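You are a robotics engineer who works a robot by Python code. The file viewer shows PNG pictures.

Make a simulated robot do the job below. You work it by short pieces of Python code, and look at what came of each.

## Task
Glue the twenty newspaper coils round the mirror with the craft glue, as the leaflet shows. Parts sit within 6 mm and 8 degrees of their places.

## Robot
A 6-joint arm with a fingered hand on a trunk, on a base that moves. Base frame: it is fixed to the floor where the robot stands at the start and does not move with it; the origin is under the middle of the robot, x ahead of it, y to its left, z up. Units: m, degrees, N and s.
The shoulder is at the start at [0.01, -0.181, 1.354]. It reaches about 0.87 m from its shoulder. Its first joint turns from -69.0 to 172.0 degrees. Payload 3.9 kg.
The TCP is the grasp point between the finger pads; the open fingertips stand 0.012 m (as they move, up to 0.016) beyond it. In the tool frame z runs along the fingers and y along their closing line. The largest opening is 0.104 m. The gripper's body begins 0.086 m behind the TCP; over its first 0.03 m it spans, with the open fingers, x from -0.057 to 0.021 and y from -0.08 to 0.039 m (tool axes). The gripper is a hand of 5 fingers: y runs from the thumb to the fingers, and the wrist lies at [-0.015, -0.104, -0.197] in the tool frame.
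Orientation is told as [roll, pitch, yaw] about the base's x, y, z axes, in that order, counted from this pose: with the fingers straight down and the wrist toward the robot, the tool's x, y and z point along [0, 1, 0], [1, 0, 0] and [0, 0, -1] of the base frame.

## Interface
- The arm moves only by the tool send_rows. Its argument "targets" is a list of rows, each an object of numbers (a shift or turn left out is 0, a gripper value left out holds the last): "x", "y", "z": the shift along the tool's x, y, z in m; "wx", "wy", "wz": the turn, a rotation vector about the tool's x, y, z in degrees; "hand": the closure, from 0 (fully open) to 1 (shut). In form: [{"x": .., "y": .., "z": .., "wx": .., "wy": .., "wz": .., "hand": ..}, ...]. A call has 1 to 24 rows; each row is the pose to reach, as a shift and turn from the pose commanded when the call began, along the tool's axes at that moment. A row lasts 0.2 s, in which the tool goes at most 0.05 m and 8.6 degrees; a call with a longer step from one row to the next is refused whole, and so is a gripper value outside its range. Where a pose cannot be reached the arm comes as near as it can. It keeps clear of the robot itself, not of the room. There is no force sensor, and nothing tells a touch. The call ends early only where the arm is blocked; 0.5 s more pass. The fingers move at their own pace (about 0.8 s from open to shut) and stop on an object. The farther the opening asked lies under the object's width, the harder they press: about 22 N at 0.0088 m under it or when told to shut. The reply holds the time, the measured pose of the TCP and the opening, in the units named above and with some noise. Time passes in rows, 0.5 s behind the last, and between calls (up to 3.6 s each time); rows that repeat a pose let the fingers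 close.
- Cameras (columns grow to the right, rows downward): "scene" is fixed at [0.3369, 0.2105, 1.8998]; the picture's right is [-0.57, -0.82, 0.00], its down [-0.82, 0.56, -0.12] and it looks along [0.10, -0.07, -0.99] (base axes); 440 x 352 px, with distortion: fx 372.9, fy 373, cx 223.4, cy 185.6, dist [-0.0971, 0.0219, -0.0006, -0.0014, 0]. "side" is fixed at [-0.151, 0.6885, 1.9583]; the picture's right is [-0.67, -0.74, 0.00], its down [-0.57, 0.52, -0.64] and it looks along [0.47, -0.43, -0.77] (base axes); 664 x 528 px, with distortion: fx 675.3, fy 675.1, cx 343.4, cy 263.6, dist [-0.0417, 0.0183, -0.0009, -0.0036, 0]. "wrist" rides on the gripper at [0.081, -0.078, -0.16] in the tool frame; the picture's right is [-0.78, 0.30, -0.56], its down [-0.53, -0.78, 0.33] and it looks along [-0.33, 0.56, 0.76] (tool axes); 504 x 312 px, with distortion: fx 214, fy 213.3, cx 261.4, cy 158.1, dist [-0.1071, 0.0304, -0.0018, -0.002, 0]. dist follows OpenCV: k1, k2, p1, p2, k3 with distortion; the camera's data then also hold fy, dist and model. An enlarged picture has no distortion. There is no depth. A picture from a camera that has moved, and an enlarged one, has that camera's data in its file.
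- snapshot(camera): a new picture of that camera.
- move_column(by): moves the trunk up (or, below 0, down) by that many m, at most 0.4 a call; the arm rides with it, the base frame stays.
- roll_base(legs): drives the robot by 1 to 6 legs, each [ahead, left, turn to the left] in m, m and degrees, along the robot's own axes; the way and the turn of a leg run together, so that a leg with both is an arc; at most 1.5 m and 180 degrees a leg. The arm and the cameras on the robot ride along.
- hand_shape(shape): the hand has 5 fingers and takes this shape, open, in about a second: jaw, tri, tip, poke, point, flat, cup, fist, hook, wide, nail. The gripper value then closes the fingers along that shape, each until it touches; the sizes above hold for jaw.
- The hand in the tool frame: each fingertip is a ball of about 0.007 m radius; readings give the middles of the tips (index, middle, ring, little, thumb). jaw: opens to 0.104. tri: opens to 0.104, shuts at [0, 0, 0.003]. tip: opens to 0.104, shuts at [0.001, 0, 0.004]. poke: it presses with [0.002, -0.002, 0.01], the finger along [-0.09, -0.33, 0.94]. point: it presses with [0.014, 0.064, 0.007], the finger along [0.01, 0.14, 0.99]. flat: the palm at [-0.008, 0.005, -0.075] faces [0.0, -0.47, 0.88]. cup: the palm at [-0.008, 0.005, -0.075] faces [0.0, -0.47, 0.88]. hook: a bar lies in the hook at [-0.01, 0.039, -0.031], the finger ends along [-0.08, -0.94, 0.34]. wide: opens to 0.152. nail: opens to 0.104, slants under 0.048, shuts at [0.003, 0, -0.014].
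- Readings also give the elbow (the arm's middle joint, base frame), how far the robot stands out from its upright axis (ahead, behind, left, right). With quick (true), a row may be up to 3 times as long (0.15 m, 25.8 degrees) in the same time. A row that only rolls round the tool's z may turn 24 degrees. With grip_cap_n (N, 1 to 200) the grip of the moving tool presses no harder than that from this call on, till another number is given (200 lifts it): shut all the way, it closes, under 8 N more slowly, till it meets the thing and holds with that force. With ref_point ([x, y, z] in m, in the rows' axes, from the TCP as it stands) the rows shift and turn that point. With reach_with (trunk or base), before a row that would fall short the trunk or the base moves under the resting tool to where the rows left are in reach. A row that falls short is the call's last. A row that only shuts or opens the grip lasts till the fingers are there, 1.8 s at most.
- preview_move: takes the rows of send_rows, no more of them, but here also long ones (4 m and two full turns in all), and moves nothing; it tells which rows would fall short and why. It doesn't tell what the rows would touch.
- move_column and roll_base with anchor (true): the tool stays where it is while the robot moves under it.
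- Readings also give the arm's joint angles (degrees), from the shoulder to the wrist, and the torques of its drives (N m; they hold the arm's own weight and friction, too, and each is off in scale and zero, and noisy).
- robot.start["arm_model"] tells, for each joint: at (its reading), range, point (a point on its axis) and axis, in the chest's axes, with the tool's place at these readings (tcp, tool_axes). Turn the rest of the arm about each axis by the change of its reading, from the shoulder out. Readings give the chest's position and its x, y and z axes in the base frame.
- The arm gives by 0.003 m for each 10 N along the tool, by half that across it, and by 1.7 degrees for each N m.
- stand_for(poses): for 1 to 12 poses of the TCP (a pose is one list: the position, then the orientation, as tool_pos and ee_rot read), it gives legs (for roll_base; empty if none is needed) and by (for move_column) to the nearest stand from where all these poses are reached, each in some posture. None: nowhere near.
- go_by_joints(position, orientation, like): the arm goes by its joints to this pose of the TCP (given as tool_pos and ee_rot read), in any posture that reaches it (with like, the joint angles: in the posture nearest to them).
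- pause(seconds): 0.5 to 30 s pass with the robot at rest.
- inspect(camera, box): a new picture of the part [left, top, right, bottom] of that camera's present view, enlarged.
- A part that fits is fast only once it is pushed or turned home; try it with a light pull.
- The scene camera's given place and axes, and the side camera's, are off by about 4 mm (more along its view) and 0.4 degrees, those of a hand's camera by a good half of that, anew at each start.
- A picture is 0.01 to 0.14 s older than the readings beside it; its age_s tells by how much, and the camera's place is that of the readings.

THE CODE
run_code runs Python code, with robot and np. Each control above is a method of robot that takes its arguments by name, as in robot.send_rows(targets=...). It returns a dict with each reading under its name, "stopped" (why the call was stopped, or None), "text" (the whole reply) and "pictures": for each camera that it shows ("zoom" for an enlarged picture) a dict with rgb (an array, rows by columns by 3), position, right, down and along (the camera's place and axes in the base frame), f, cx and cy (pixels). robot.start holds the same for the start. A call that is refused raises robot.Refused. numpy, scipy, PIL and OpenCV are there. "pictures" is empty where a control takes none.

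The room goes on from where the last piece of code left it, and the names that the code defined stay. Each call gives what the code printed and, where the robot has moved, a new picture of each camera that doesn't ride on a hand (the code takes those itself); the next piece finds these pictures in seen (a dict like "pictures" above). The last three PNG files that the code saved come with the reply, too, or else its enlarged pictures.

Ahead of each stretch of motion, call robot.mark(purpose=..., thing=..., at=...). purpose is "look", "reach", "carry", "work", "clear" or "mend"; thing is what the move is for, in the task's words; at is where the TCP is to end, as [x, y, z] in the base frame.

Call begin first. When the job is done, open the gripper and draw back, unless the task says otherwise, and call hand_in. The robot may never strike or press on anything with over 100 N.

Request:
begin()

```text
The code runs in /workdir/runs/start0.
time_s: 0.0
tool_pos: [0.2727, -0.2633, 0.9387]
ee_rot: [0.1, 0.0, 0.0]
opening: 0.1038
shape: jaw
fingertips: [[0.006, 0.0582, 0.0026], [-0.0118, 0.0585, 0.004], [-0.0275, 0.0588, 0.0004], [-0.0429, 0.0576, -0.0191], [-0.0003, -0.0592, 0.0024]]
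joint angles: [-32.6, 17.2, 0.0, 140.6, 6.2, -70.2, 14.0]
joint torques: [0.95, 3.46, 0.31, 8.52, -0.84, 0.69, -0.1]
elbow: [-0.1338, -0.28, 1.0711]
trunk travel left (down, up): [-0.457, 0.0]
robot x, y, heading: [0.001, 0.0018, 0.2]
stands out: [0.348, 0.284, 0.284, 0.344]
chest position: [-0.0327, -0.0043, 1.3551]
chest axes: [[1.0, 0.0, 0.001], [0.0, 1.0, 0.0025], [-0.001, -0.0025, 1.0]]
at 0 s; pictures: scene, side
```

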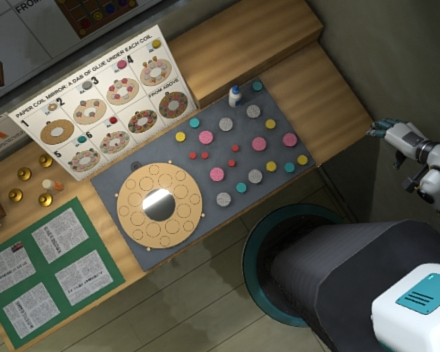

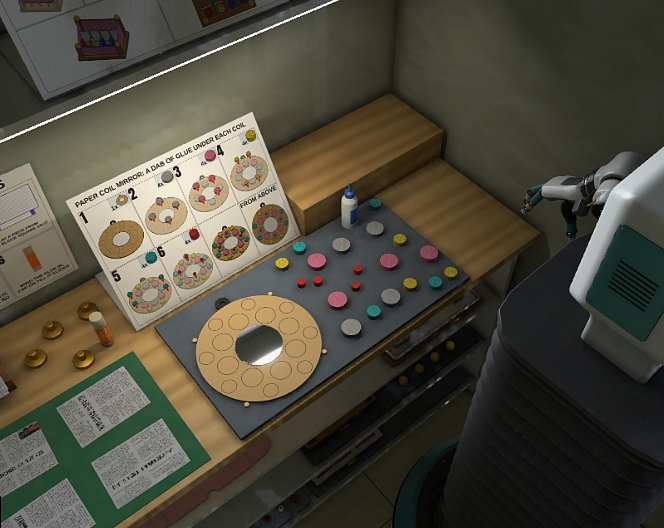

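```python
import numpy as np, cv2, json
from PIL import Image
print(robot.start.keys())
print(robot.start['text'] if 'text' in robot.start else '')
print(robot.start['arm_model'])
for k,v in robot.start['pictures'].items():
    print(k,{kk:(vv if kk!='rgb' else vv.shape) for kk,vv in v.items()})
def save(p,name,scale=1):
    im=Image.fromarray(np.asarray(p['rgb']).astype(np.uint8))
    if scale!=1: im=im.resize((int(im.width*scale),int(im.height*scale)),Image.LANCZOS)
    im.save(name)
r=robot.inspect(camera='side',box=[60,105,310,335])
p=r['pictures']['zoom'];print({kk:(vv if kk!='rgb' else vv.shape) for kk,vv in p.items()})
save(p,'a.png')
r=robot.inspect(camera='scene',box=[0,15,210,190])
save(r['pictures']['zoom'],'b.png')
r=robot.inspect(camera='side',box=[260,175,480,350])
save(r['pictures']['zoom'],'c.png')
```

```text
dict_keys(['stopped', 'text', 'time_s', 'tool_pos', 'ee_rot', 'opening', 'shape', 'fingertips', 'joint angles', 'joint torques', 'elbow', 'trunk travel left (down, up)', 'robot x, y, heading', 'stands out', 'chest position', 'chest axes', 'pictures', 'arm_model'])
time_s: 0.0
tool_pos: [0.2727, -0.2633, 0.9387]
ee_rot: [0.1, 0.0, 0.0]
opening: 0.1038
shape: jaw
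fingertips: [[0.006, 0.0582, 0.0026], [-0.0118, 0.0585, 0.004], [-0.0275, 0.0588, 0.0004], [-0.0429, 0.0576, -0.0191], [-0.0003, -0.0592, 0.0024]]
joint angles: [-32.6, 17.2, 0.0, 140.6, 6.2, -70.2, 14.0]
joint torques: [0.95, 3.46, 0.31, 8.52, -0.84, 0.69, -0.1]
elbow: [-0.1338, -0.28, 1.0711]
trunk travel left (down, up): [-0.457, 0.0]
robot x, y, heading: [0.001, 0.0018, 0.2]
stands out: [0.348, 0.284, 0.284, 0.344]
chest position: [-0.0327, -0.0043, 1.3551]
chest axes: [[1.0, 0.0, 0.001], [0.0, 1.0, 0.0025], [-0.001, -0.0025, 1.0]]
{'at': [-32.62, 17.2, 0.0, 140.56, 6.23, -70.22, 14.02], 'range': [[-66.0, 170.0], [-23.0, 147.0], [0.0, 0.0], [2.0, 144.0], [-164.0, 164.0], [-115.0, 115.0], [-172.0, 172.0]], 'point': [[0.0414, -0.1082, 0.0013], [0.0414, -0.1779, 0.0015], [-0.0098, -0.2074, -0.0782], [-0.1041, -0.2764, -0.2805], [-0.004, -0.2599, -0.2813], [0.2002, -0.2726, -0.2149], [0.2333, -0.2727, -0.2589]], 'axis': [[0.0, -1.0, 0.0025], [-0.8416, 0.0014, 0.54], [0.0, 0.0, 0.0], [0.1597, -0.9547, 0.2513], [0.9331, 0.2291, 0.2773], [0.1937, -0.9696, 0.1492], [0.6009, -0.003, -0.7993]], 'slides': [False, False, False, False, False, False, False], 'tcp': [0.3044, -0.2583, -0.4123], 'tool_axes': [[-0.0001, 1.0, -0.0038], [1.0, 0.0001, -0.0012], [-0.0012, -0.0038, -1.0]]}
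scene {'position': array([0.3369, 0.2105, 1.8998]), 'right': array([-0.5667, -0.8239,  0.    ]), 'down': array([-0.8183,  0.5628, -0.1172]), 'along': array([ 0.0965, -0.0664, -0.9931]), 'f': 372.9, 'cx': 223.4, 'cy': 185.6, 'fy': 373.0, 'dist': array([-0.0971,  0.0219, -0.0006, -0.0014,  0.    ]), 'model': 'radial', 'age_s': 0.036, 'rgb': (352, 440, 3)}
wrist {'position': array([ 0.1938, -0.1826,  1.099 ]), 'right': array([ 0.2961, -0.7764,  0.5564]), 'down': array([-0.7762, -0.535 , -0.3336]), 'along': array([ 0.5567, -0.333 , -0.7611]), 'f': 214.0, 'cx': 261.4, 'cy': 158.1, 'fy': 213.3, 'dist': array([-0.1071,  0.0304, -0.0018, -0.002 ,  0.    ]), 'model': 'radial', 'age_s': 0.036, 'rgb': (312, 504, 3)}
side {'position': array([-0.151 ,  0.6885,  1.9583]), 'right': array([-0.6716, -0.7409,  0.    ]), 'down': array([-0.5695,  0.5162, -0.6397]), 'along': array([ 0.474 , -0.4296, -0.7686]), 'f': 675.3, 'cx': 343.4, 'cy': 263.6, 'fy': 675.1, 'dist': array([-0.0417,  0.0183, -0.0009, -0.0036,  0.    ]), 'model': 'radial', 'age_s': 0.058, 'rgb': (528, 664, 3)}
{'position': array([-0.151 ,  0.6885,  1.9583]), 'right': array([-0.6716, -0.7409,  0.    ]), 'down': array([-0.5695,  0.5162, -0.6397]), 'along': array([ 0.474 , -0.4296, -0.7686]), 'f': 1529.0, 'cx': 691.5, 'cy': 360.7, 'age_s': 0.058, 'rgb': (524, 664, 3)}
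at 0 s; pictures: a.png, b.png, c.png
```

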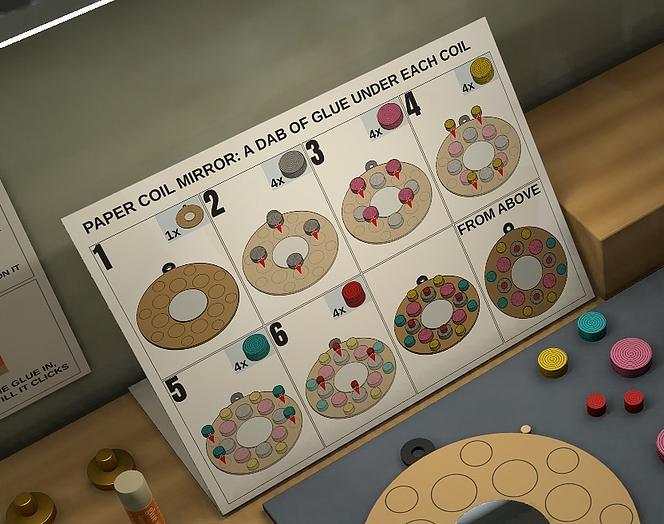

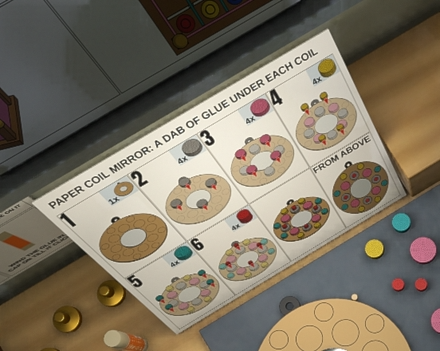

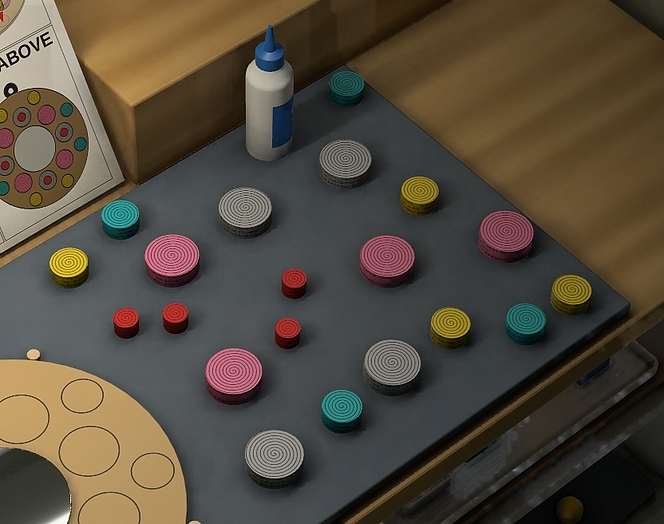

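```python
def zoom(cam,box,name=None,scale=1):
    r=robot.inspect(camera=cam,box=list(box))
    p=r['pictures']['zoom']
    if name: save(p,name,scale)
    return p
zoom('side',[215,165,315,265],'a.png',1.6)
zoom('side',[85,165,205,270],'b.png',1.6)
zoom('side',[175,115,290,215],'c.png',1.6)
```

```text
at 0 s; pictures: a.png, b.png, c.png
```

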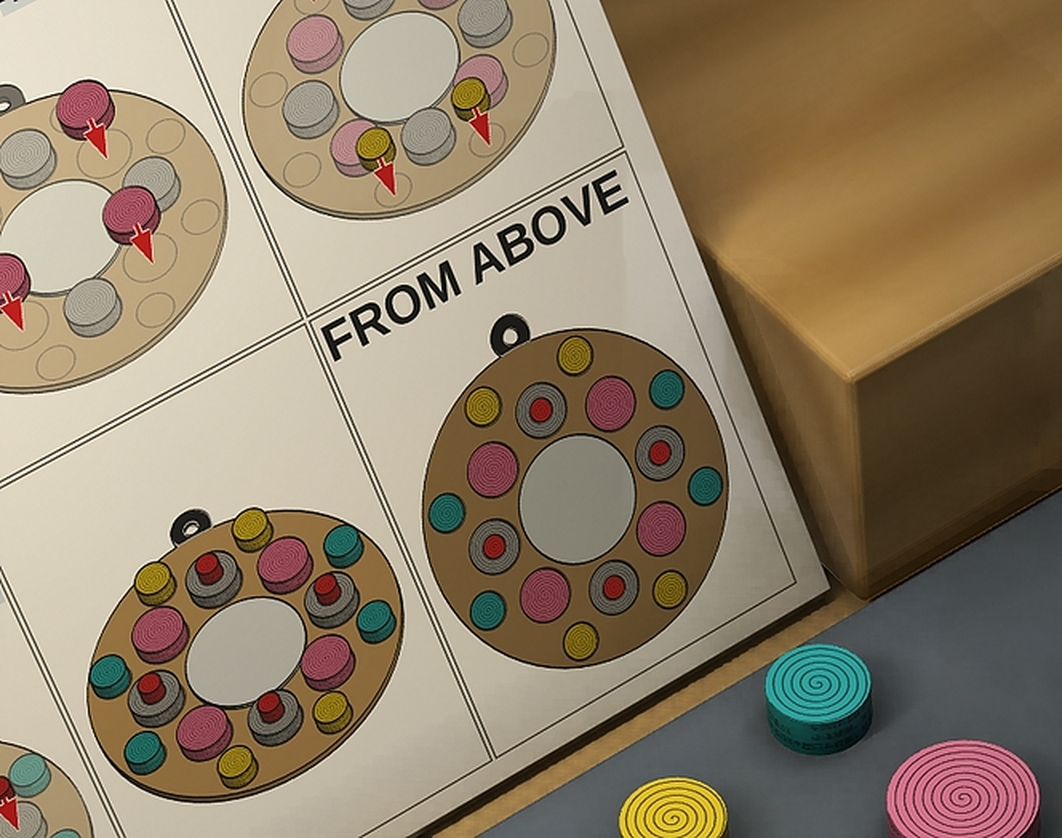

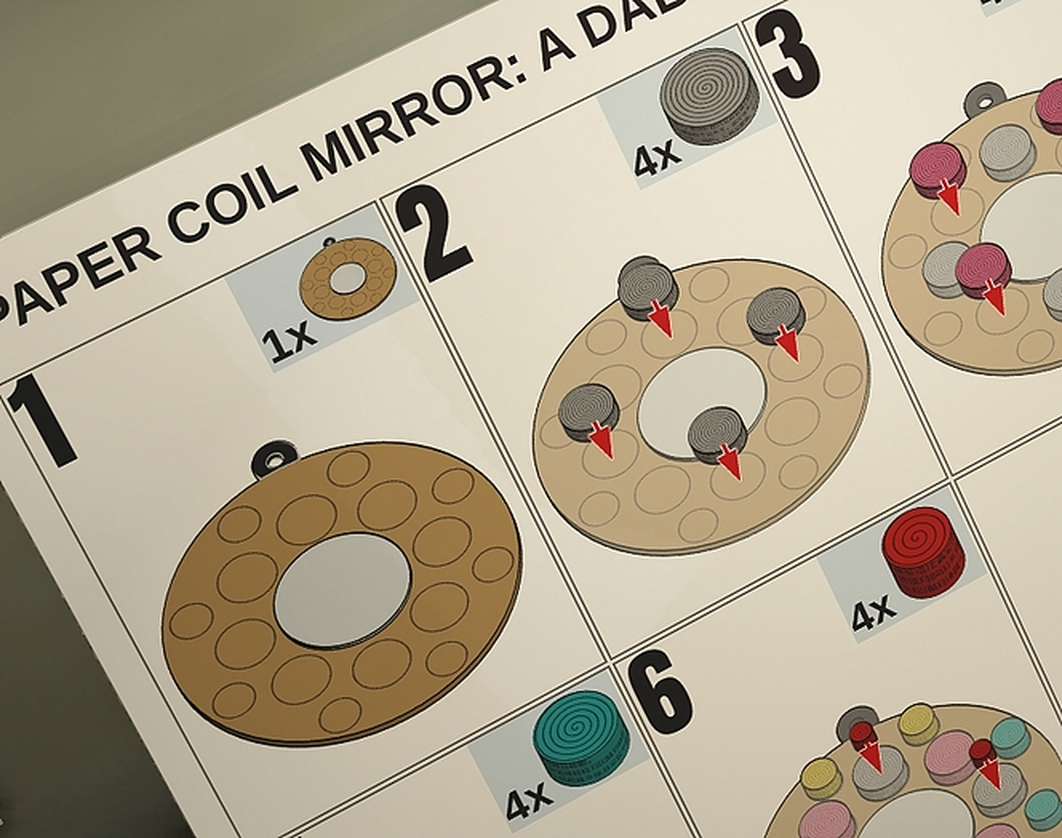

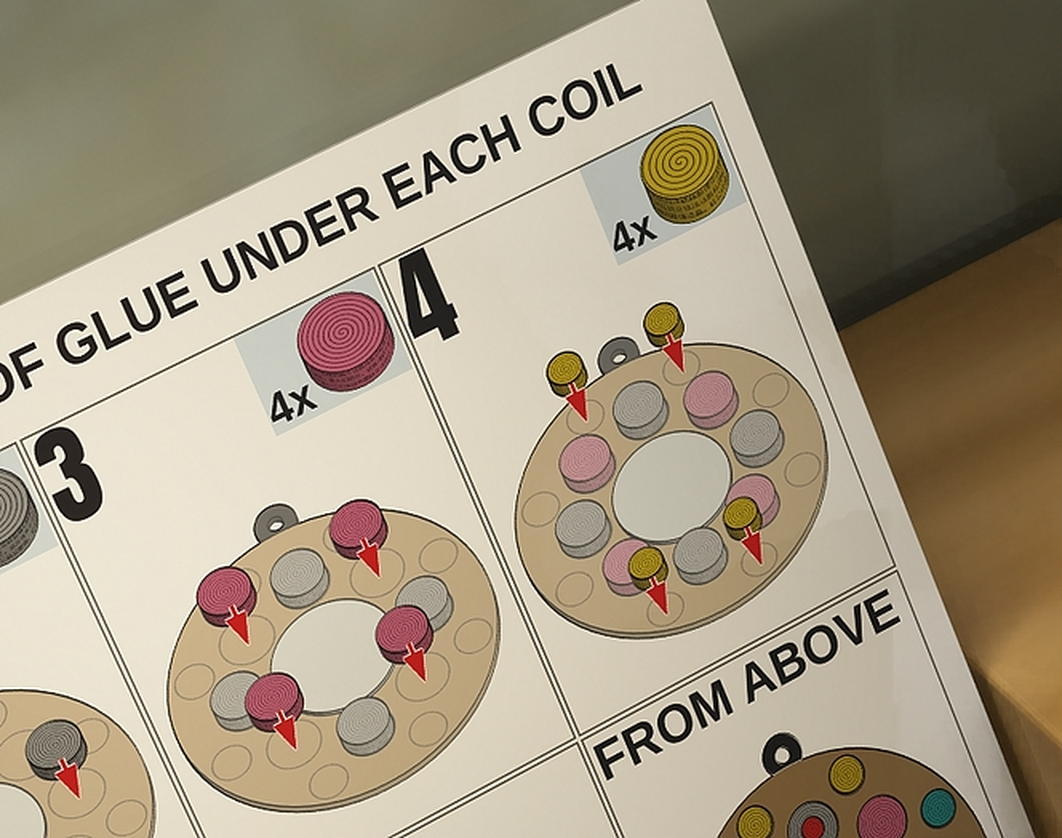

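```python
zoom('side',[120,225,235,325],'a.png',1.6)
zoom('side',[315,175,385,240],'b.png',1.4)
zoom('side',[180,280,340,415],'c.png',1.6)
```

```text
at 0 s; pictures: a.png, b.png, c.png
```

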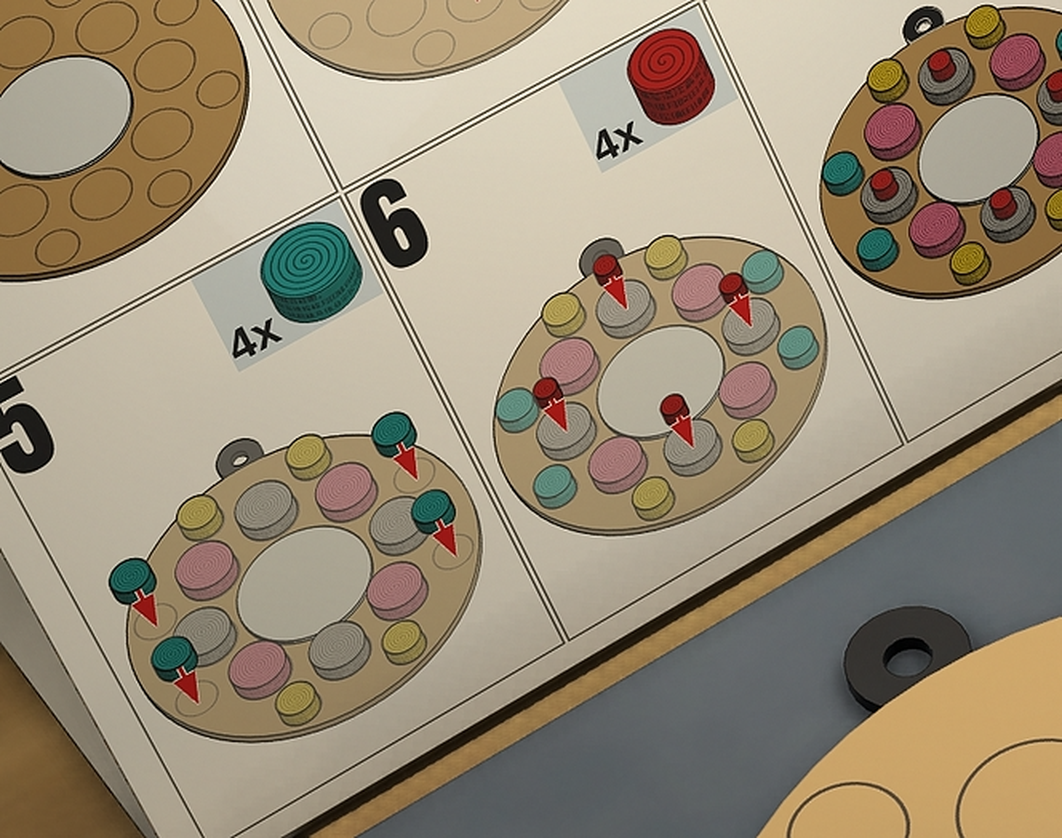

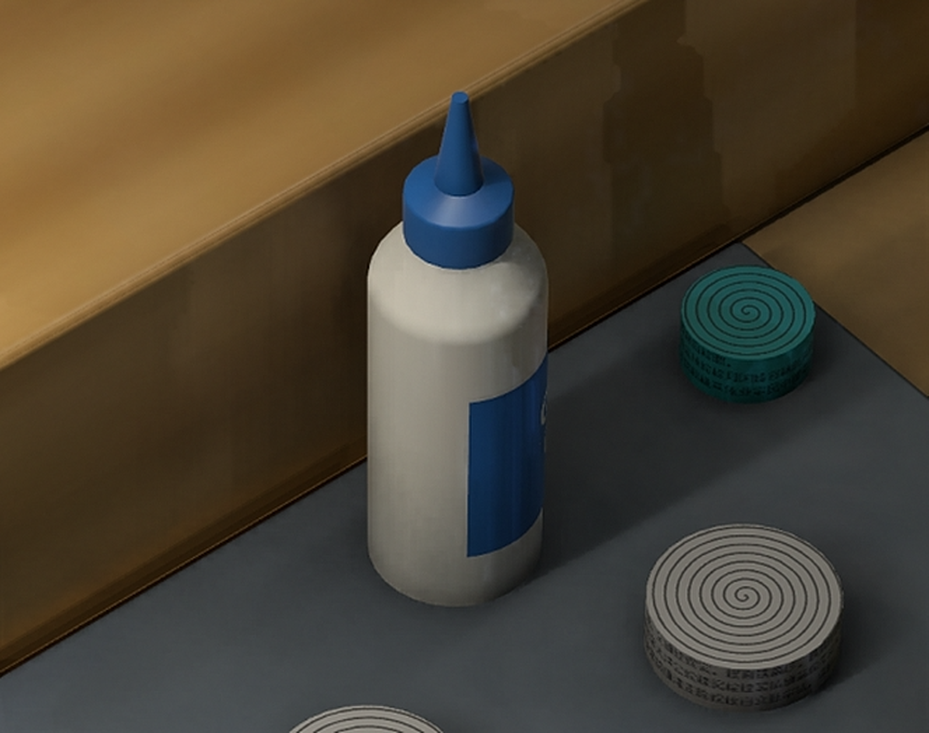

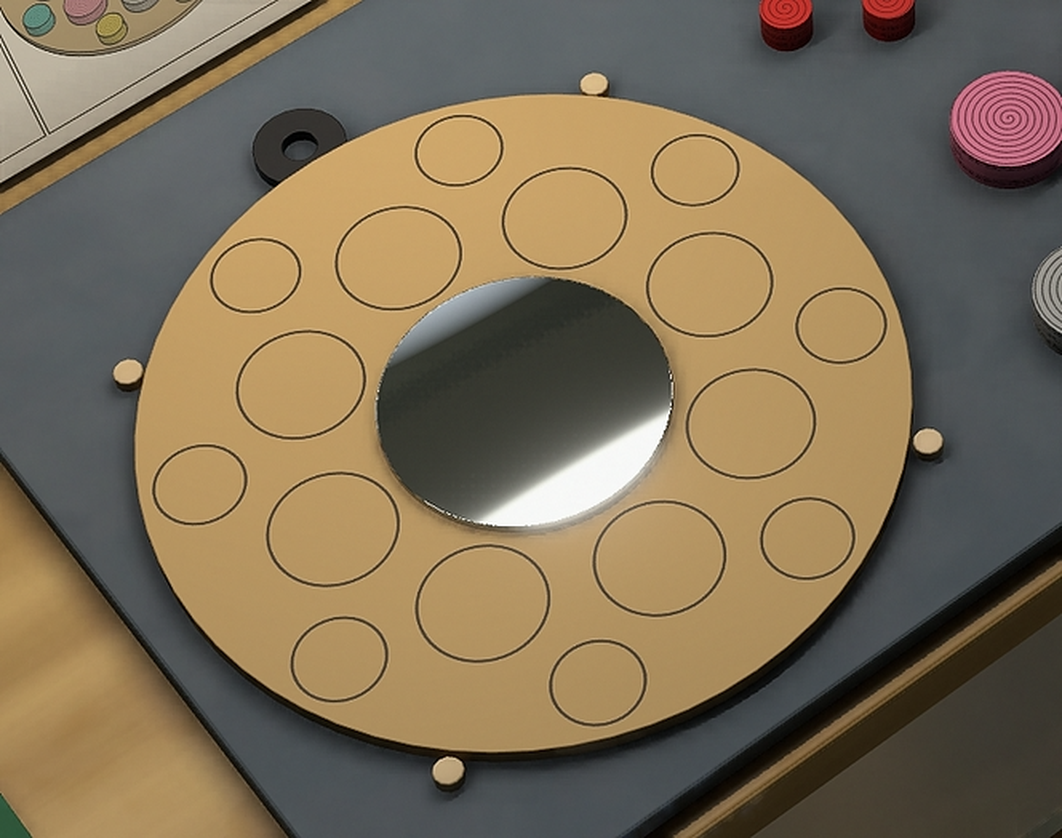

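```python
zoom('scene',[205,70,275,126],'a.png',2)
zoom('side',[0,150,130,330],'b.png',1.4)
r=robot.snapshot(camera='wrist'); save(r['pictures']['wrist'],'c.png',2)
```

```text
at 0 s; pictures: a.png, b.png, c.png
```

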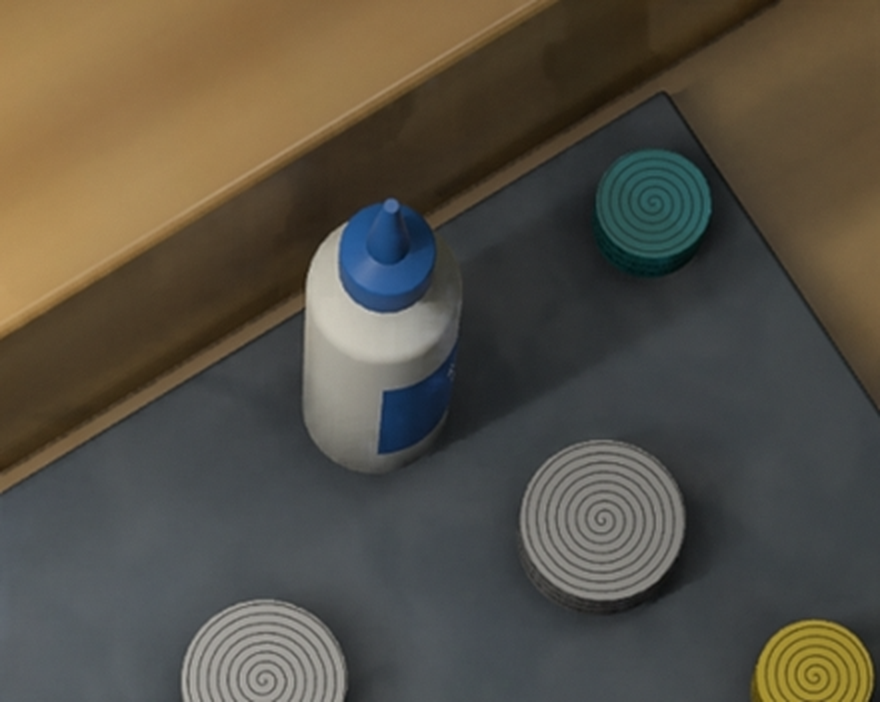

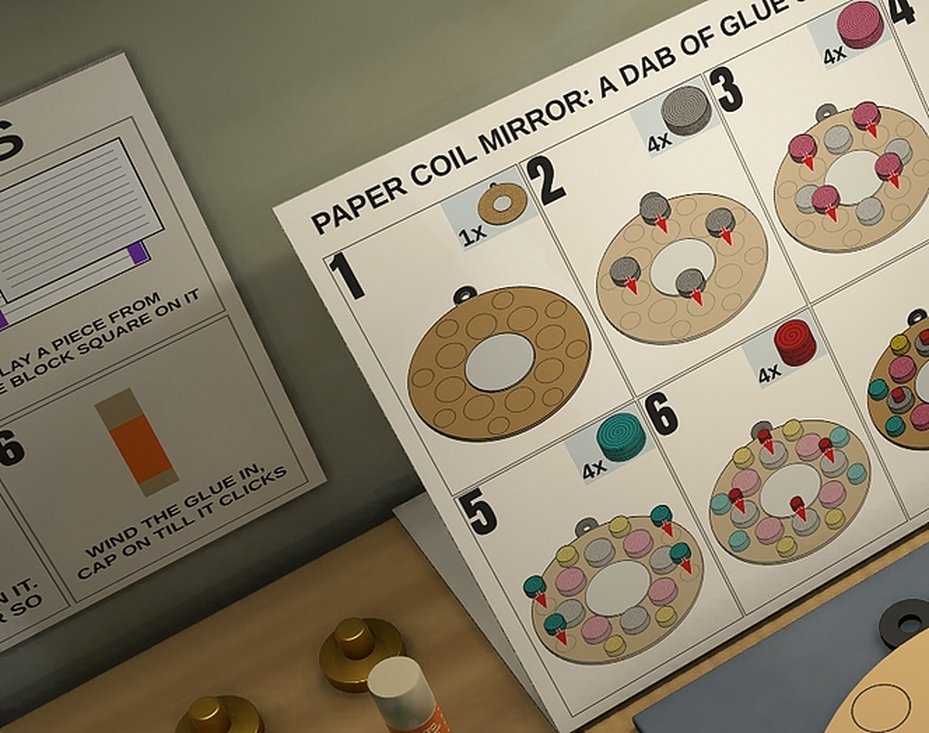

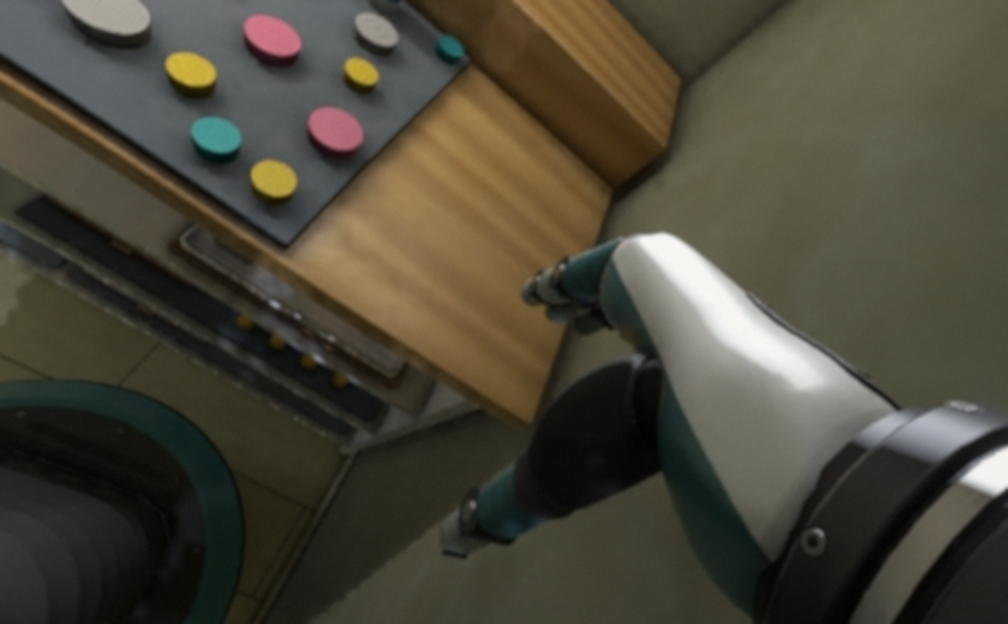

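```python
from scipy.spatial.transform import Rotation as Rot
from scipy.optimize import least_squares
def ray(p,u,v):
    f=p['f'];fy=p.get('fy',f)
    if 'dist' in p and p.get('dist') is not None:
        K=np.array([[f,0,p['cx']],[0,fy,p['cy']],[0,0,1.]])
        xy=cv2.undistortPoints(np.array([[[u,v]]],float),K,np.array(p['dist'],float))[0,0]
    else: xy=[(u-p['cx'])/f,(v-p['cy'])/fy]
    d=np.array(p['right'])*xy[0]+np.array(p['down'])*xy[1]+np.array(p['along'])
    return np.array(p['position'],float),d/np.linalg.norm(d)
def proj(p,X):
    X=np.atleast_2d(X)-np.array(p['position'])
    R=np.array([p['right'],p['down'],p['along']])
    c=X@np.linalg.inv(R)
    x=c[:,0]/c[:,2];y=c[:,1]/c[:,2]
    if p.get('dist') is not None:
        k1,k2,p1,p2,k3=p['dist'];r2=x*x+y*y;q=1+k1*r2+k2*r2*r2+k3*r2**3
        x,y=x*q+2*p1*x*y+p2*(r2+2*x*x),y*q+p1*(r2+2*y*y)+2*p2*x*y
    return np.c_[x*p['f']+p['cx'],y*p.get('fy',p['f'])+p['cy']]
def onz(p,u,v,z):
    o,d=ray(p,u,v);return o+d*(z-o[2])/d[2]
def tri(rays):
    A=np.zeros((3,3));b=np.zeros(3)
    for o,d in rays:
        M=np.eye(3)-np.outer(d,d);A+=M;b+=M@o
    X=np.linalg.solve(A,b)
    return X,[np.linalg.norm(np.cross(X-o,d)) for o,d in rays]
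S0=robot.start['pictures']['scene'];D0=robot.start['pictures']['side']
coil_px={ # name: scene, side
'g1':((224,199),(351,326)),'g2':((255,176),(391,296)),'g3':((226,124),(341,244)),'g4':((254,111),(375,228)),
'p1':((217,174),(338,299)),'p2':((206,137),(317,260)),'p3':((259,143),(389,260)),'p4':((290,140),(428,252)),
'y1':((181,136),(282,263)),'y2':((270,124),(400,239)),'y3':((271,166),(410,283)),'y4':((302,159),(451,271)),
't1':((195,122),(299,246)),'t2':((257,86),(375,203)),'t3':((241,187),(374,311)),'t4':((289,167),(435,282)),
'r1':((193,155),(301,282)),'r2':((204,155),(318,280)),'r3':((236,148),(357,269)),'r4':((232,162),(355,285))}
C0={}
for k,(a,b) in coil_px.items():
    X,e=tri([ray(S0,*a),ray(D0,*b)]);C0[k]=X;print(k,X.round(4),np.round(e,4))
```

```text
g1 [0.4078 0.1605 0.8393] [0.0007 0.0007]
g2 [0.4107 0.0474 0.8355] [0.0013 0.0013]
g3 [0.5845 0.03   0.8399] [0.0007 0.0007]
g4 [ 0.5713 -0.0615  0.8361] [0.0008 0.0008]
p1 [0.4776 0.135  0.8376] [0.0009 0.0009]
p2 [0.585  0.0999 0.8406] [0.0011 0.0011]
p3 [ 0.4836 -0.0184  0.8352] [0.0015 0.0015]
p4 [ 0.4401 -0.0973  0.8378] [0.0003 0.0003]
y1 [0.6307 0.1589 0.8371] [0.0001 0.0001]
y2 [ 0.5113 -0.0791  0.8352] [0.0025 0.0025]
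y3 [ 0.4086 -0.0078  0.8339] [0.001 0.001]
y4 [ 0.3732 -0.0961  0.8333] [0.0024 0.0024]
t1 [0.6416 0.1019 0.84  ] [0.0001 0.0001]
t2 [ 0.6281 -0.1142  0.8382] [0.0022 0.0022]
t3 [0.4077 0.099  0.8334] [0.0011 0.0011]
t4 [ 0.3763 -0.0505  0.8312] [0.0015 0.0015]
r1 [0.5641 0.1614 0.8356] [0. 0.]
r2 [0.544  0.1338 0.8381] [0.002 0.002]
r3 [0.5116 0.047  0.8326] [0.0011 0.0011]
r4 [0.4838 0.0795 0.831 ] [0.0004 0.0004]
at 0 s; pictures: none, as the robot has not moved
```

```python
from scipy.ndimage import map_coordinates, gaussian_filter
def zoom_at(cam,X,half,name=None,scale=1):
    base=S0 if cam=='scene' else D0
    u,v=proj(base,X)[0]
    H,W=base['rgb'].shape[:2]
    hw=half; hh=half*H/W
    b=[int(round(max(0,u-hw))),int(round(max(0,v-hh))),int(round(min(W,u+hw))),int(round(min(H,v+hh)))]
    return zoom(cam,b,name,scale)
def rectify(p,c,half,res=0.0002,z=None):
    n=int(half/res)
    g=np.arange(-n,n+1)*res
    # image up = +x, image left = +y
    XX,YY=np.meshgrid(-g,-g,indexing='ij')
    P=np.stack([XX+c[0],YY+c[1],np.full_like(XX,c[2] if z is None else z)],-1)
    uv=proj(p,P.reshape(-1,3)).reshape(2*n+1,2*n+1,2).astype(np.float32)
    return cv2.remap(np.asarray(p['rgb']).astype(np.uint8),uv[...,0],uv[...,1],cv2.INTER_CUBIC)
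ZP={}
for k in C0:
    ZP[k]=(zoom_at('scene',C0[k],36),zoom_at('side',C0[k],55))
rows=[]
for ks in [list(C0)[i:i+5] for i in range(0,20,5)]:
    rows.append(np.hstack([np.hstack([rectify(ZP[k][j],[*C0[k][:2],0.837],0.03,0.0004) for j in (0,1)]) for k in ks]))
Image.fromarray(np.vstack(rows)).save('a.png')
print(ZP['g1'][0]['f'],ZP['g1'][1]['f'])
```

```text
2250.6 4002.3
at 0 s; pictures: a.png
```

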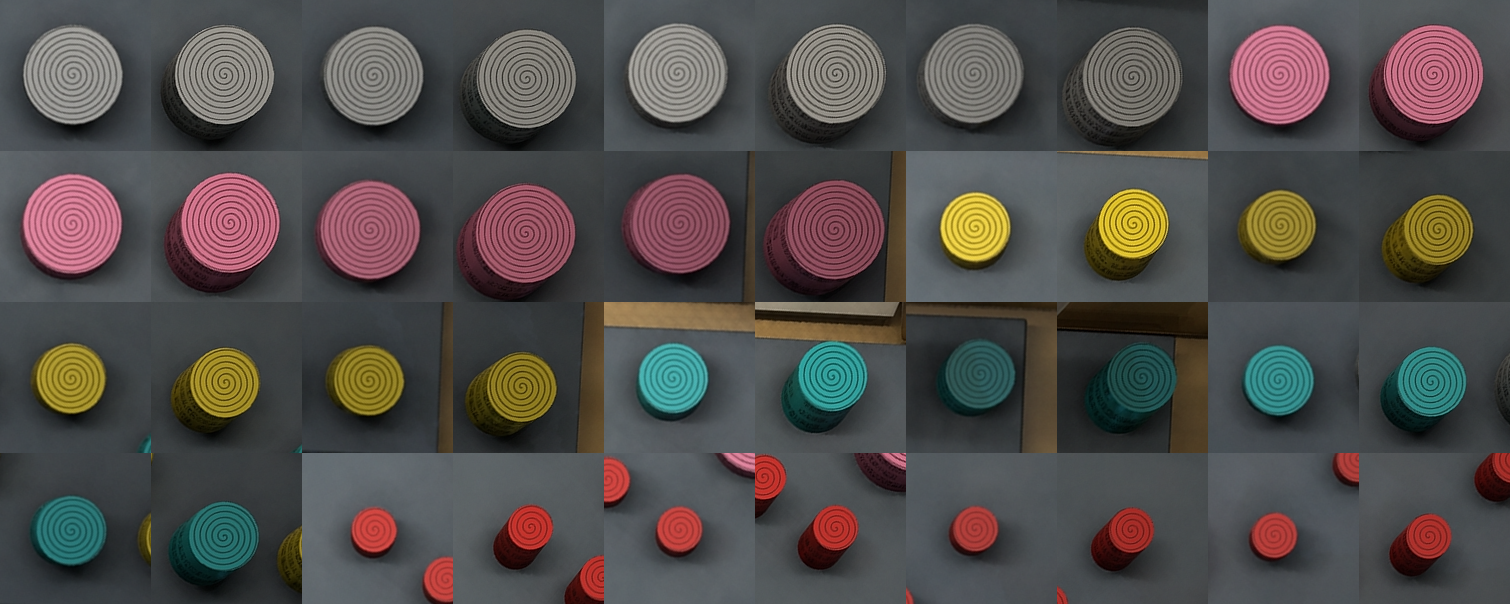

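```python
from scipy.optimize import minimize
RAD={'g':0.020,'p':0.020,'y':0.014,'t':0.014,'r':0.009}
def feat(rgb,kind):
    a=np.asarray(rgb).astype(float)
    if kind=='g': return a.mean(-1)
    if kind in 'pr': return a[...,0]
    if kind=='y': return (a[...,0]+a[...,1])/2
    if kind=='t': return (a[...,1]+a[...,2])/2-0.5*a[...,0]
def fit_top(p,c,kind,z,search=0.005,R=None,ret=False):
    R=R or RAD[kind]
    res=0.0002;half=R+search+0.004
    im=gaussian_filter(feat(rectify(p,[c[0],c[1],z],half,res),kind),1.0)
    n=im.shape[0]//2
    th=np.linspace(0,2*np.pi,180,endpoint=False)
    def sc(q):
        s=0
        for dr,w in ((-0.0005,1),(-0.001,1),(0.0005,-1),(0.001,-1)):
            rr=(q[2]+dr)/res
            s=s+w*map_coordinates(im,[n-q[0]/res+rr*np.cos(th),n-q[1]/res+rr*np.sin(th)],order=1)
        return -np.mean(np.sign(s)*np.sqrt(np.abs(s)))
    g=np.arange(-search,search+1e-9,0.0005)
    best=min(((sc([a,b,R]),a,b) for a in g for b in g))
    o=minimize(lambda q:sc(np.array(q)*1e-3),[best[1]*1e3,best[2]*1e3,R*1e3],method='Nelder-Mead',options=dict(xatol=0.01,fatol=1e-4,initial_simplex=np.array([best[1]*1e3,best[2]*1e3,R*1e3])+np.vstack([np.zeros(3),np.eye(3)*0.4])))
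    return np.array([c[0]+o.x[0]*1e-3,c[1]+o.x[1]*1e-3,z]),o.x[2]*1e-3,-o.fun
def rayto(p,X):
    o=np.array(p['position'],float);d=X-o;return o,d/np.linalg.norm(d)
C1={};RAYS={}
for k in C0:
    fs=[fit_top(ZP[k][j],C0[k],k[0],0.837) for j in (0,1)]
    RAYS[k]=[rayto(ZP[k][j],fs[j][0]) for j in (0,1)]
    X,e=tri(RAYS[k]);C1[k]=X
    print(k,X.round(4),np.round(e[0],4),[round(f[1],4) for f in fs],[round(f[2],1) for f in fs],(fs[0][0]-fs[1][0])[:2].round(4))
pb=[zoom('scene',[110,155,215,255]),zoom('side',[185,285,335,410])]
Xb,e=tri([ray(S0,158.5,204.5),ray(D0,259,345.5)]);print(Xb,e)
Image.fromarray(np.hstack([rectify(p,[Xb[0],Xb[1],0.828],0.16,0.0004) for p in pb])).save('a.png')
```

```text
g1 [0.4078 0.1616 0.8371] 0.0001 [np.float64(0.0196), np.float64(0.0197)] [np.float64(13.4), np.float64(12.8)] [0.     0.0001]
g2 [0.41   0.0482 0.8362] 0.0007 [np.float64(0.0197), np.float64(0.0197)] [np.float64(12.7), np.float64(12.0)] [0.0012 0.0006]
g3 [0.5841 0.0305 0.8401] 0.0011 [np.float64(0.0197), np.float64(0.0197)] [np.float64(12.9), np.float64(12.0)] [0.0003 0.0028]
g4 [ 0.5707 -0.059   0.8388] 0.0016 [np.float64(0.0197), np.float64(0.0197)] [np.float64(11.5), np.float64(10.7)] [0.0014 0.003 ]
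p1 [0.4774 0.1362 0.8384] 0.0004 [np.float64(0.0197), np.float64(0.0197)] [np.float64(15.9), np.float64(15.3)] [-0.0001  0.0011]
p2 [0.5846 0.1009 0.8408] 0.0008 [np.float64(0.0197), np.float64(0.0198)] [np.float64(16.0), np.float64(15.5)] [-0.0004  0.0027]
p3 [ 0.4814 -0.0163  0.8371] 0.0011 [np.float64(0.0197), np.float64(0.0198)] [np.float64(13.8), np.float64(13.3)] [0.0015 0.0017]
p4 [ 0.4403 -0.0992  0.8354] 0.0014 [np.float64(0.0197), np.float64(0.0197)] [np.float64(12.6), np.float64(12.2)] [0.0024 0.0015]
y1 [0.6287 0.1612 0.8421] 0.0005 [np.float64(0.0138), np.float64(0.0139)] [np.float64(16.0), np.float64(15.2)] [-0.0013  0.0029]
y2 [ 0.5108 -0.0792  0.8376] 0.0016 [np.float64(0.0138), np.float64(0.0138)] [np.float64(12.9), np.float64(12.2)] [0.0018 0.0026]
y3 [ 0.4077 -0.0068  0.8361] 0.001 [np.float64(0.0138), np.float64(0.0138)] [np.float64(13.7), np.float64(13.2)] [0.0017 0.0011]
y4 [ 0.3713 -0.0941  0.8342] 0.0011 [np.float64(0.0139), np.float64(0.0139)] [np.float64(12.5), np.float64(12.2)] [0.0027 0.0007]
t1 [0.6393 0.1042 0.8422] 0.0009 [np.float64(0.0138), np.float64(0.0139)] [np.float64(12.4), np.float64(12.2)] [-0.0008  0.0034]
t2 [ 0.627  -0.1141  0.8401] 0.002 [np.float64(0.0138), np.float64(0.0139)] [np.float64(8.0), np.float64(7.6)] [0.0015 0.0042]
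t3 [0.4062 0.1003 0.8371] 0.0004 [np.float64(0.0138), np.float64(0.0138)] [np.float64(11.6), np.float64(11.2)] [0.0006 0.0007]
t4 [ 0.375  -0.05    0.8348] 0.001 [np.float64(0.0139), np.float64(0.0138)] [np.float64(10.1), np.float64(9.6)] [0.0023 0.0007]
r1 [0.5623 0.1627 0.8407] 0.0004 [np.float64(0.0089), np.float64(0.0089)] [np.float64(14.8), np.float64(14.3)] [-0.001  0.002]
r2 [0.5427 0.1335 0.8402] 0.0005 [np.float64(0.0089), np.float64(0.0089)] [np.float64(14.6), np.float64(13.9)] [-0.0006  0.0021]
r3 [0.5104 0.0488 0.8386] 0.0009 [np.float64(0.0089), np.float64(0.0089)] [np.float64(13.5), np.float64(12.8)] [0.0006 0.002 ]
r4 [0.4803 0.0827 0.8381] 0.0006 [np.float64(0.0089), np.float64(0.0089)] [np.float64(14.1), np.float64(13.5)] [0.0004 0.0013]
[0.50093534 0.32336744 0.830568  ] [np.float64(0.0007514465782121345), np.float64(0.0007514465782124349)]
at 0 s; pictures: a.png
```

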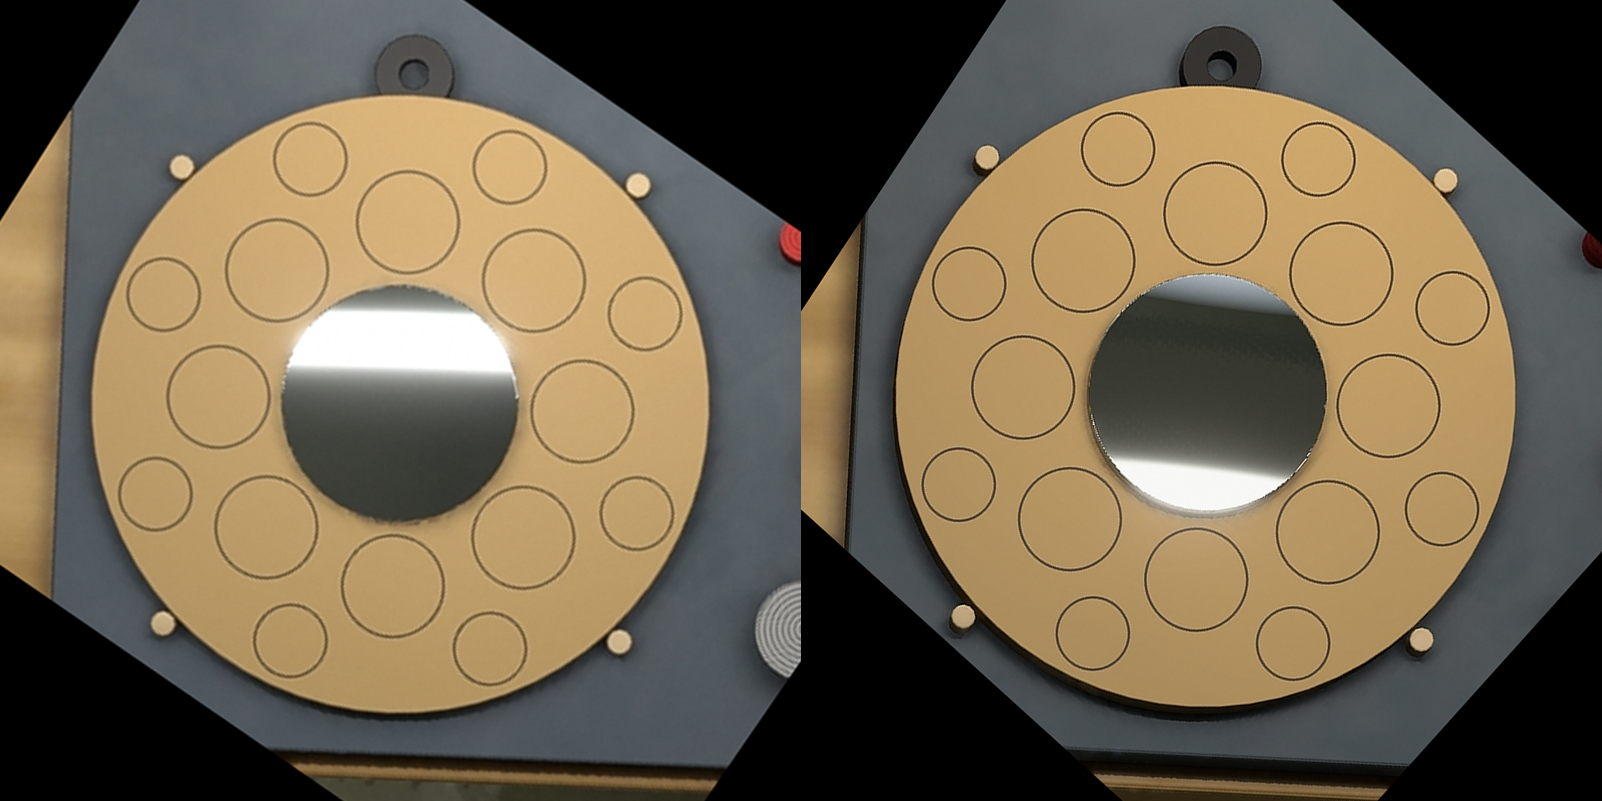

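```python
def fit_ring(p,c,R,z,search=0.005):
    res=0.0002;half=R+search+0.004
    im=gaussian_filter(rectify(p,[c[0],c[1],z],half,res).astype(float).mean(-1),1.5)
    n=im.shape[0]//2
    th=np.linspace(0,2*np.pi,180,endpoint=False)
    def sc(q):
        s=0
        for dr,w in ((0,2),(0.0012,-1),(-0.0012,-1)):
            rr=(q[2]+dr)/res
            s=s+w*map_coordinates(im,[n-q[0]/res+rr*np.cos(th),n-q[1]/res+rr*np.sin(th)],order=1)
        return np.mean(np.clip(s,-100,30))
    g=np.arange(-search,search+1e-9,0.0005)
    best=min(((sc([a,b,R]),a,b) for a in g for b in g))
    x0=np.array([best[1]*1e3,best[2]*1e3,R*1e3])
    o=minimize(lambda q:sc(np.array(q)*1e-3),x0,method='Nelder-Mead',options=dict(xatol=0.01,fatol=1e-4,initial_simplex=x0+np.vstack([np.zeros(3),np.eye(3)*0.3])))
    return np.array([c[0]+o.x[0]*1e-3,c[1]+o.x[1]*1e-3,z]),o.x[2]*1e-3,-o.fun
yaw0=np.radians(-2.4)
SP0={}
for i in range(8):
    a=yaw0+np.radians(45*i); SP0['I%d'%i]=np.array([0.5005+0.073*np.cos(a),0.3225+0.073*np.sin(a),0.832])
    a=yaw0+np.radians(45*i+22.5); SP0['O%d'%i]=np.array([0.5005+0.104*np.cos(a),0.3225+0.104*np.sin(a),0.832])
SP1={};FR={}
for k,c in SP0.items():
    ps=(zoom_at('scene',c,36),zoom_at('side',c,55))
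    fs=[fit_ring(ps[j],c,0.0203 if k[0]=='I' else 0.0144,0.832) for j in (0,1)]
    RAYS[k]=[rayto(ps[j],fs[j][0]) for j in (0,1)];FR[k]=[f[1] for f in fs]
    X,e=tri(RAYS[k]);SP1[k]=X
    print(k,X.round(4),np.round(e[0],4),[round(float(f[1]),4) for f in fs],[round(float(f[2]),1) for f in fs])
Image.fromarray(np.hstack([rectify(ZP[k][1],C1[k],0.04,0.0002) for k in ('g1','y1','r1')])).save('a.png')
pw=zoom('wrist',[0,0,250,155],'b.png',2)
```

```text
I0 [0.5706 0.3199 0.8353] 0.0003 [0.0201, 0.0203] [100.0, 100.0]
O0 [0.5956 0.3586 0.8359] 0.0005 [0.0144, 0.0144] [100.0, 100.0]
I1 [0.5519 0.3723 0.8348] 0.0007 [0.0202, 0.0203] [100.0, 100.0]
O1 [0.5425 0.4173 0.8344] 0.0009 [0.0144, 0.0144] [100.0, 100.0]
I2 [0.5021 0.3958 0.8334] 0.0008 [0.0201, 0.0203] [100.0, 100.0]
O2 [0.4636 0.4209 0.8335] 0.001 [0.0142, 0.0144] [100.0, 100.0]
I3 [0.4502 0.3768 0.8324] 0.0009 [0.0203, 0.0203] [100.0, 100.0]
O3 [0.4052 0.3674 0.8316] 0.0008 [0.0142, 0.0144] [100.0, 100.0]
I4 [0.4267 0.3262 0.8319] 0.0006 [0.02, 0.0203] [100.0, 100.0]
O4 [0.4017 0.2876 0.8313] 0.0005 [0.0142, 0.0146] [100.0, 100.0]
I5 [0.4456 0.2742 0.8329] 0.0003 [0.0202, 0.0203] [100.0, 100.0]
O5 [0.4552 0.2287 0.832 ] 0.0 [0.0144, 0.0144] [100.0, 100.0]
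I6 [0.4957 0.2504 0.8332] 0.0001 [0.0201, 0.0203] [100.0, 100.0]
O6 [0.5342 0.2256 0.8338] 0.0 [0.0143, 0.0144] [100.0, 100.0]
I7 [0.5475 0.2696 0.8343] 0.0 [0.0203, 0.0203] [100.0, 100.0]
O7 [0.5923 0.2792 0.8349] 0.0002 [0.0144, 0.0144] [100.0, 100.0]
at 0 s; pictures: a.png, b.png
```

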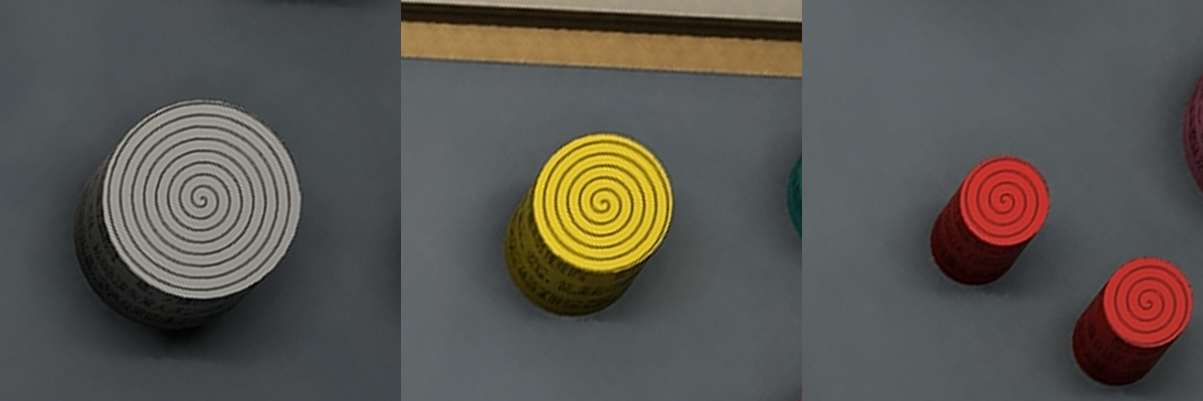

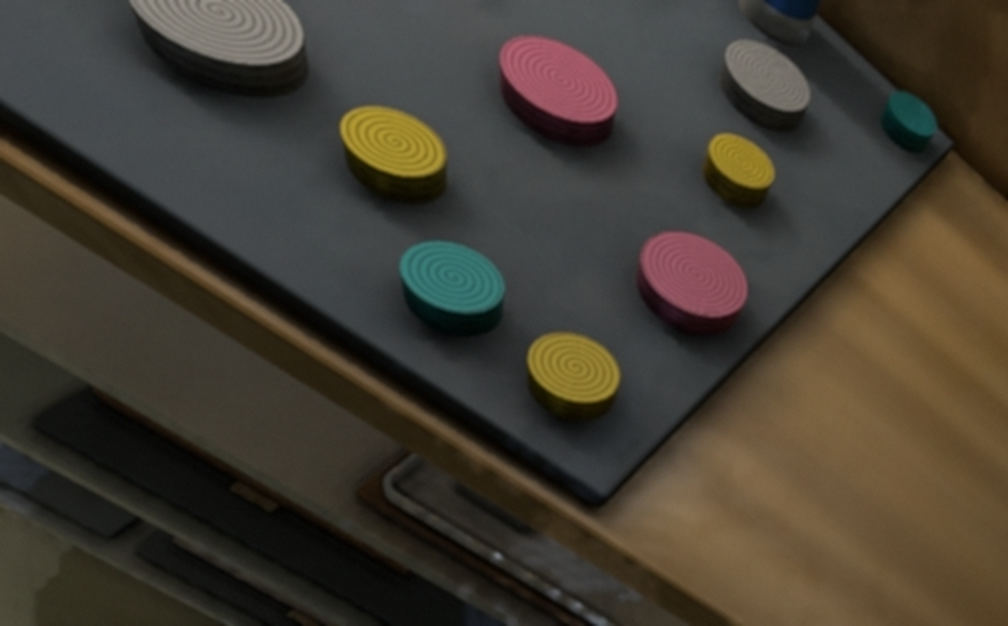

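```python
def camR(p):
    R=np.array([p['right'],p['down'],p['along']],float).T
    U,_,Vt=np.linalg.svd(R);return U@Vt
OBS=[] # (cam, R, t, dir_cam, id, sigma(rad))
def add_obs(cam,p,d,k,sig):
    R=camR(p);OBS.append((cam,R,np.array(p['position'],float),R.T@d,k,sig))
for k,rs in RAYS.items():
    add_obs('scene',S0,rs[0][1],k,0.00015);add_obs('side',D0,rs[1][1],k,0.00012)
for k in ('y3','p3','g4','y2','t2','p4','t4','y4'):
    f=fit_top(pw,C1[k],k[0],0.837,search=0.008)
    print(k,f[0].round(4),round(f[1],4),round(f[2],1),(f[0]-C1[k]).round(4))
    add_obs('wrist',pw,rayto(pw,f[0])[1],k,0.001)
KNOWN={}
def bundle(verbose=True):
    ids=sorted({o[4] for o in OBS if o[4] not in KNOWN})
    cams=['scene','side','wrist']
    x0=[0]*18+[0.837,0.832]
    for k in ids: x0+=list((C1[k] if k in C1 else SP1[k])[:2])
    def pt(x,k):
        if k in KNOWN: return KNOWN[k]
        i=ids.index(k);return np.array([x[20+2*i],x[21+2*i],x[18] if k in C1 else x[19]])
    def res(x):
        out=[]
        dR=[Rot.from_rotvec(x[6*i+3:6*i+6]).as_matrix() for i in range(3)]
        for cam,R,t,d,k,s in OBS:
            i=cams.index(cam)
            v=(R@dR[i]).T@(pt(x,k)-(t+R@x[6*i:6*i+3]));v/=np.linalg.norm(v)
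            out+=list(np.cross(v,d)/s)
        for i in range(3):
            m=1 if i<2 else 0.6
            out+=list(x[6*i:6*i+3]/(np.array([.003,.003,.006])*m))+list(x[6*i+3:6*i+6]/(np.radians(0.3)*m))
        return np.array(out)
    o=least_squares(res,np.array(x0,float),x_scale=1e-3)
    x=o.x;cov=np.linalg.inv(o.jac.T@o.jac)
    if verbose:
        for i,c in enumerate(cams): print(c,(x[6*i:6*i+3]*1e3).round(1),np.degrees(x[6*i+3:6*i+6]).round(2))
        print('z',x[18:20].round(4),'sd',np.sqrt(np.diag(cov))[18:24].round(4),'cost',o.cost,len(OBS))
    return {c:(x[6*i:6*i+3],Rot.from_rotvec(x[6*i+3:6*i+6]).as_matrix()) for i,c in enumerate(cams)},{k:pt(x,k) for k in ids},o
CAL,PT,o_=bundle()
for k in PT: print(k,PT[k].round(4))
zoom('scene',[355,105,425,161],'a.png',2);zoom('side',[505,155,615,243],'b.png',1.5)
```

```text
y3 [ 0.3982 -0.0151  0.837 ] 0.0133 11.8 [-0.0095 -0.0083  0.0009]
p3 [ 0.4693 -0.0242  0.837 ] 0.0191 11.0 [-0.0121 -0.0079 -0.0001]
g4 [ 0.5628 -0.0678  0.837 ] 0.0209 1.8 [-0.0079 -0.0088 -0.0018]
y2 [ 0.4984 -0.0842  0.837 ] 0.0136 10.3 [-0.0123 -0.005  -0.0006]
t2 [ 0.6134 -0.1187  0.837 ] 0.0131 6.0 [-0.0136 -0.0046 -0.0031]
p4 [ 0.4305 -0.103   0.837 ] 0.0192 10.3 [-0.0098 -0.0038  0.0016]
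t4 [ 0.3671 -0.056   0.837 ] 0.0134 8.7 [-0.008  -0.006   0.0022]
y4 [ 0.3637 -0.0981  0.837 ] 0.0134 11.5 [-0.0076 -0.004   0.0028]
scene [ 1.4  0.  -0.1] [-0.06 -0.12  0.33]
side [-0.2  1.9 -1. ] [-0.21 -0.07 -0.26]
wrist [ 0.4 -0.6  0.5] [-0.14 -0.24  0.03]
z [0.8252 0.8187] sd [0.0036 0.0036 0.003  0.0023 0.003  0.0024] cost 54.3683822778892 80
I0 [0.5746 0.3219 0.8187]
I1 [0.5555 0.375  0.8187]
I2 [0.5047 0.3989 0.8187]
I3 [0.4518 0.3798 0.8187]
I4 [0.4279 0.3286 0.8187]
I5 [0.4472 0.276  0.8187]
I6 [0.4979 0.2519 0.8187]
I7 [0.5507 0.2711 0.8187]
O0 [0.6003 0.3611 0.8187]
O1 [0.546  0.4207 0.8187]
O2 [0.4658 0.4243 0.8187]
O3 [0.4062 0.3703 0.8187]
O4 [0.4024 0.2897 0.8187]
O5 [0.4566 0.2301 0.8187]
O6 [0.537  0.2266 0.8187]
O7 [0.5963 0.2807 0.8187]
g1 [0.4083 0.1626 0.8252]
g2 [0.4102 0.0486 0.8252]
g3 [0.5872 0.0294 0.8252]
g4 [ 0.5732 -0.0608  0.8252]
p1 [0.4789 0.1367 0.8252]
p2 [0.5881 0.1003 0.8252]
p3 [ 0.4822 -0.0167  0.8252]
p4 [ 0.4403 -0.0995  0.8252]
r1 [0.5656 0.1629 0.8252]
r2 [0.5455 0.1335 0.8252]
r3 [0.5122 0.0484 0.8252]
r4 [0.4817 0.0828 0.8252]
t1 [0.644  0.1033 0.8252]
t2 [ 0.6303 -0.1167  0.8252]
t3 [0.4066 0.1008 0.8252]
t4 [ 0.3745 -0.0498  0.8252]
y1 [0.6334 0.161  0.8252]
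y2 [ 0.5119 -0.0803  0.8252]
y3 [ 0.4076 -0.0068  0.8252]
y4 [ 0.3705 -0.0939  0.8252]
at 0 s; pictures: a.png, b.png
```

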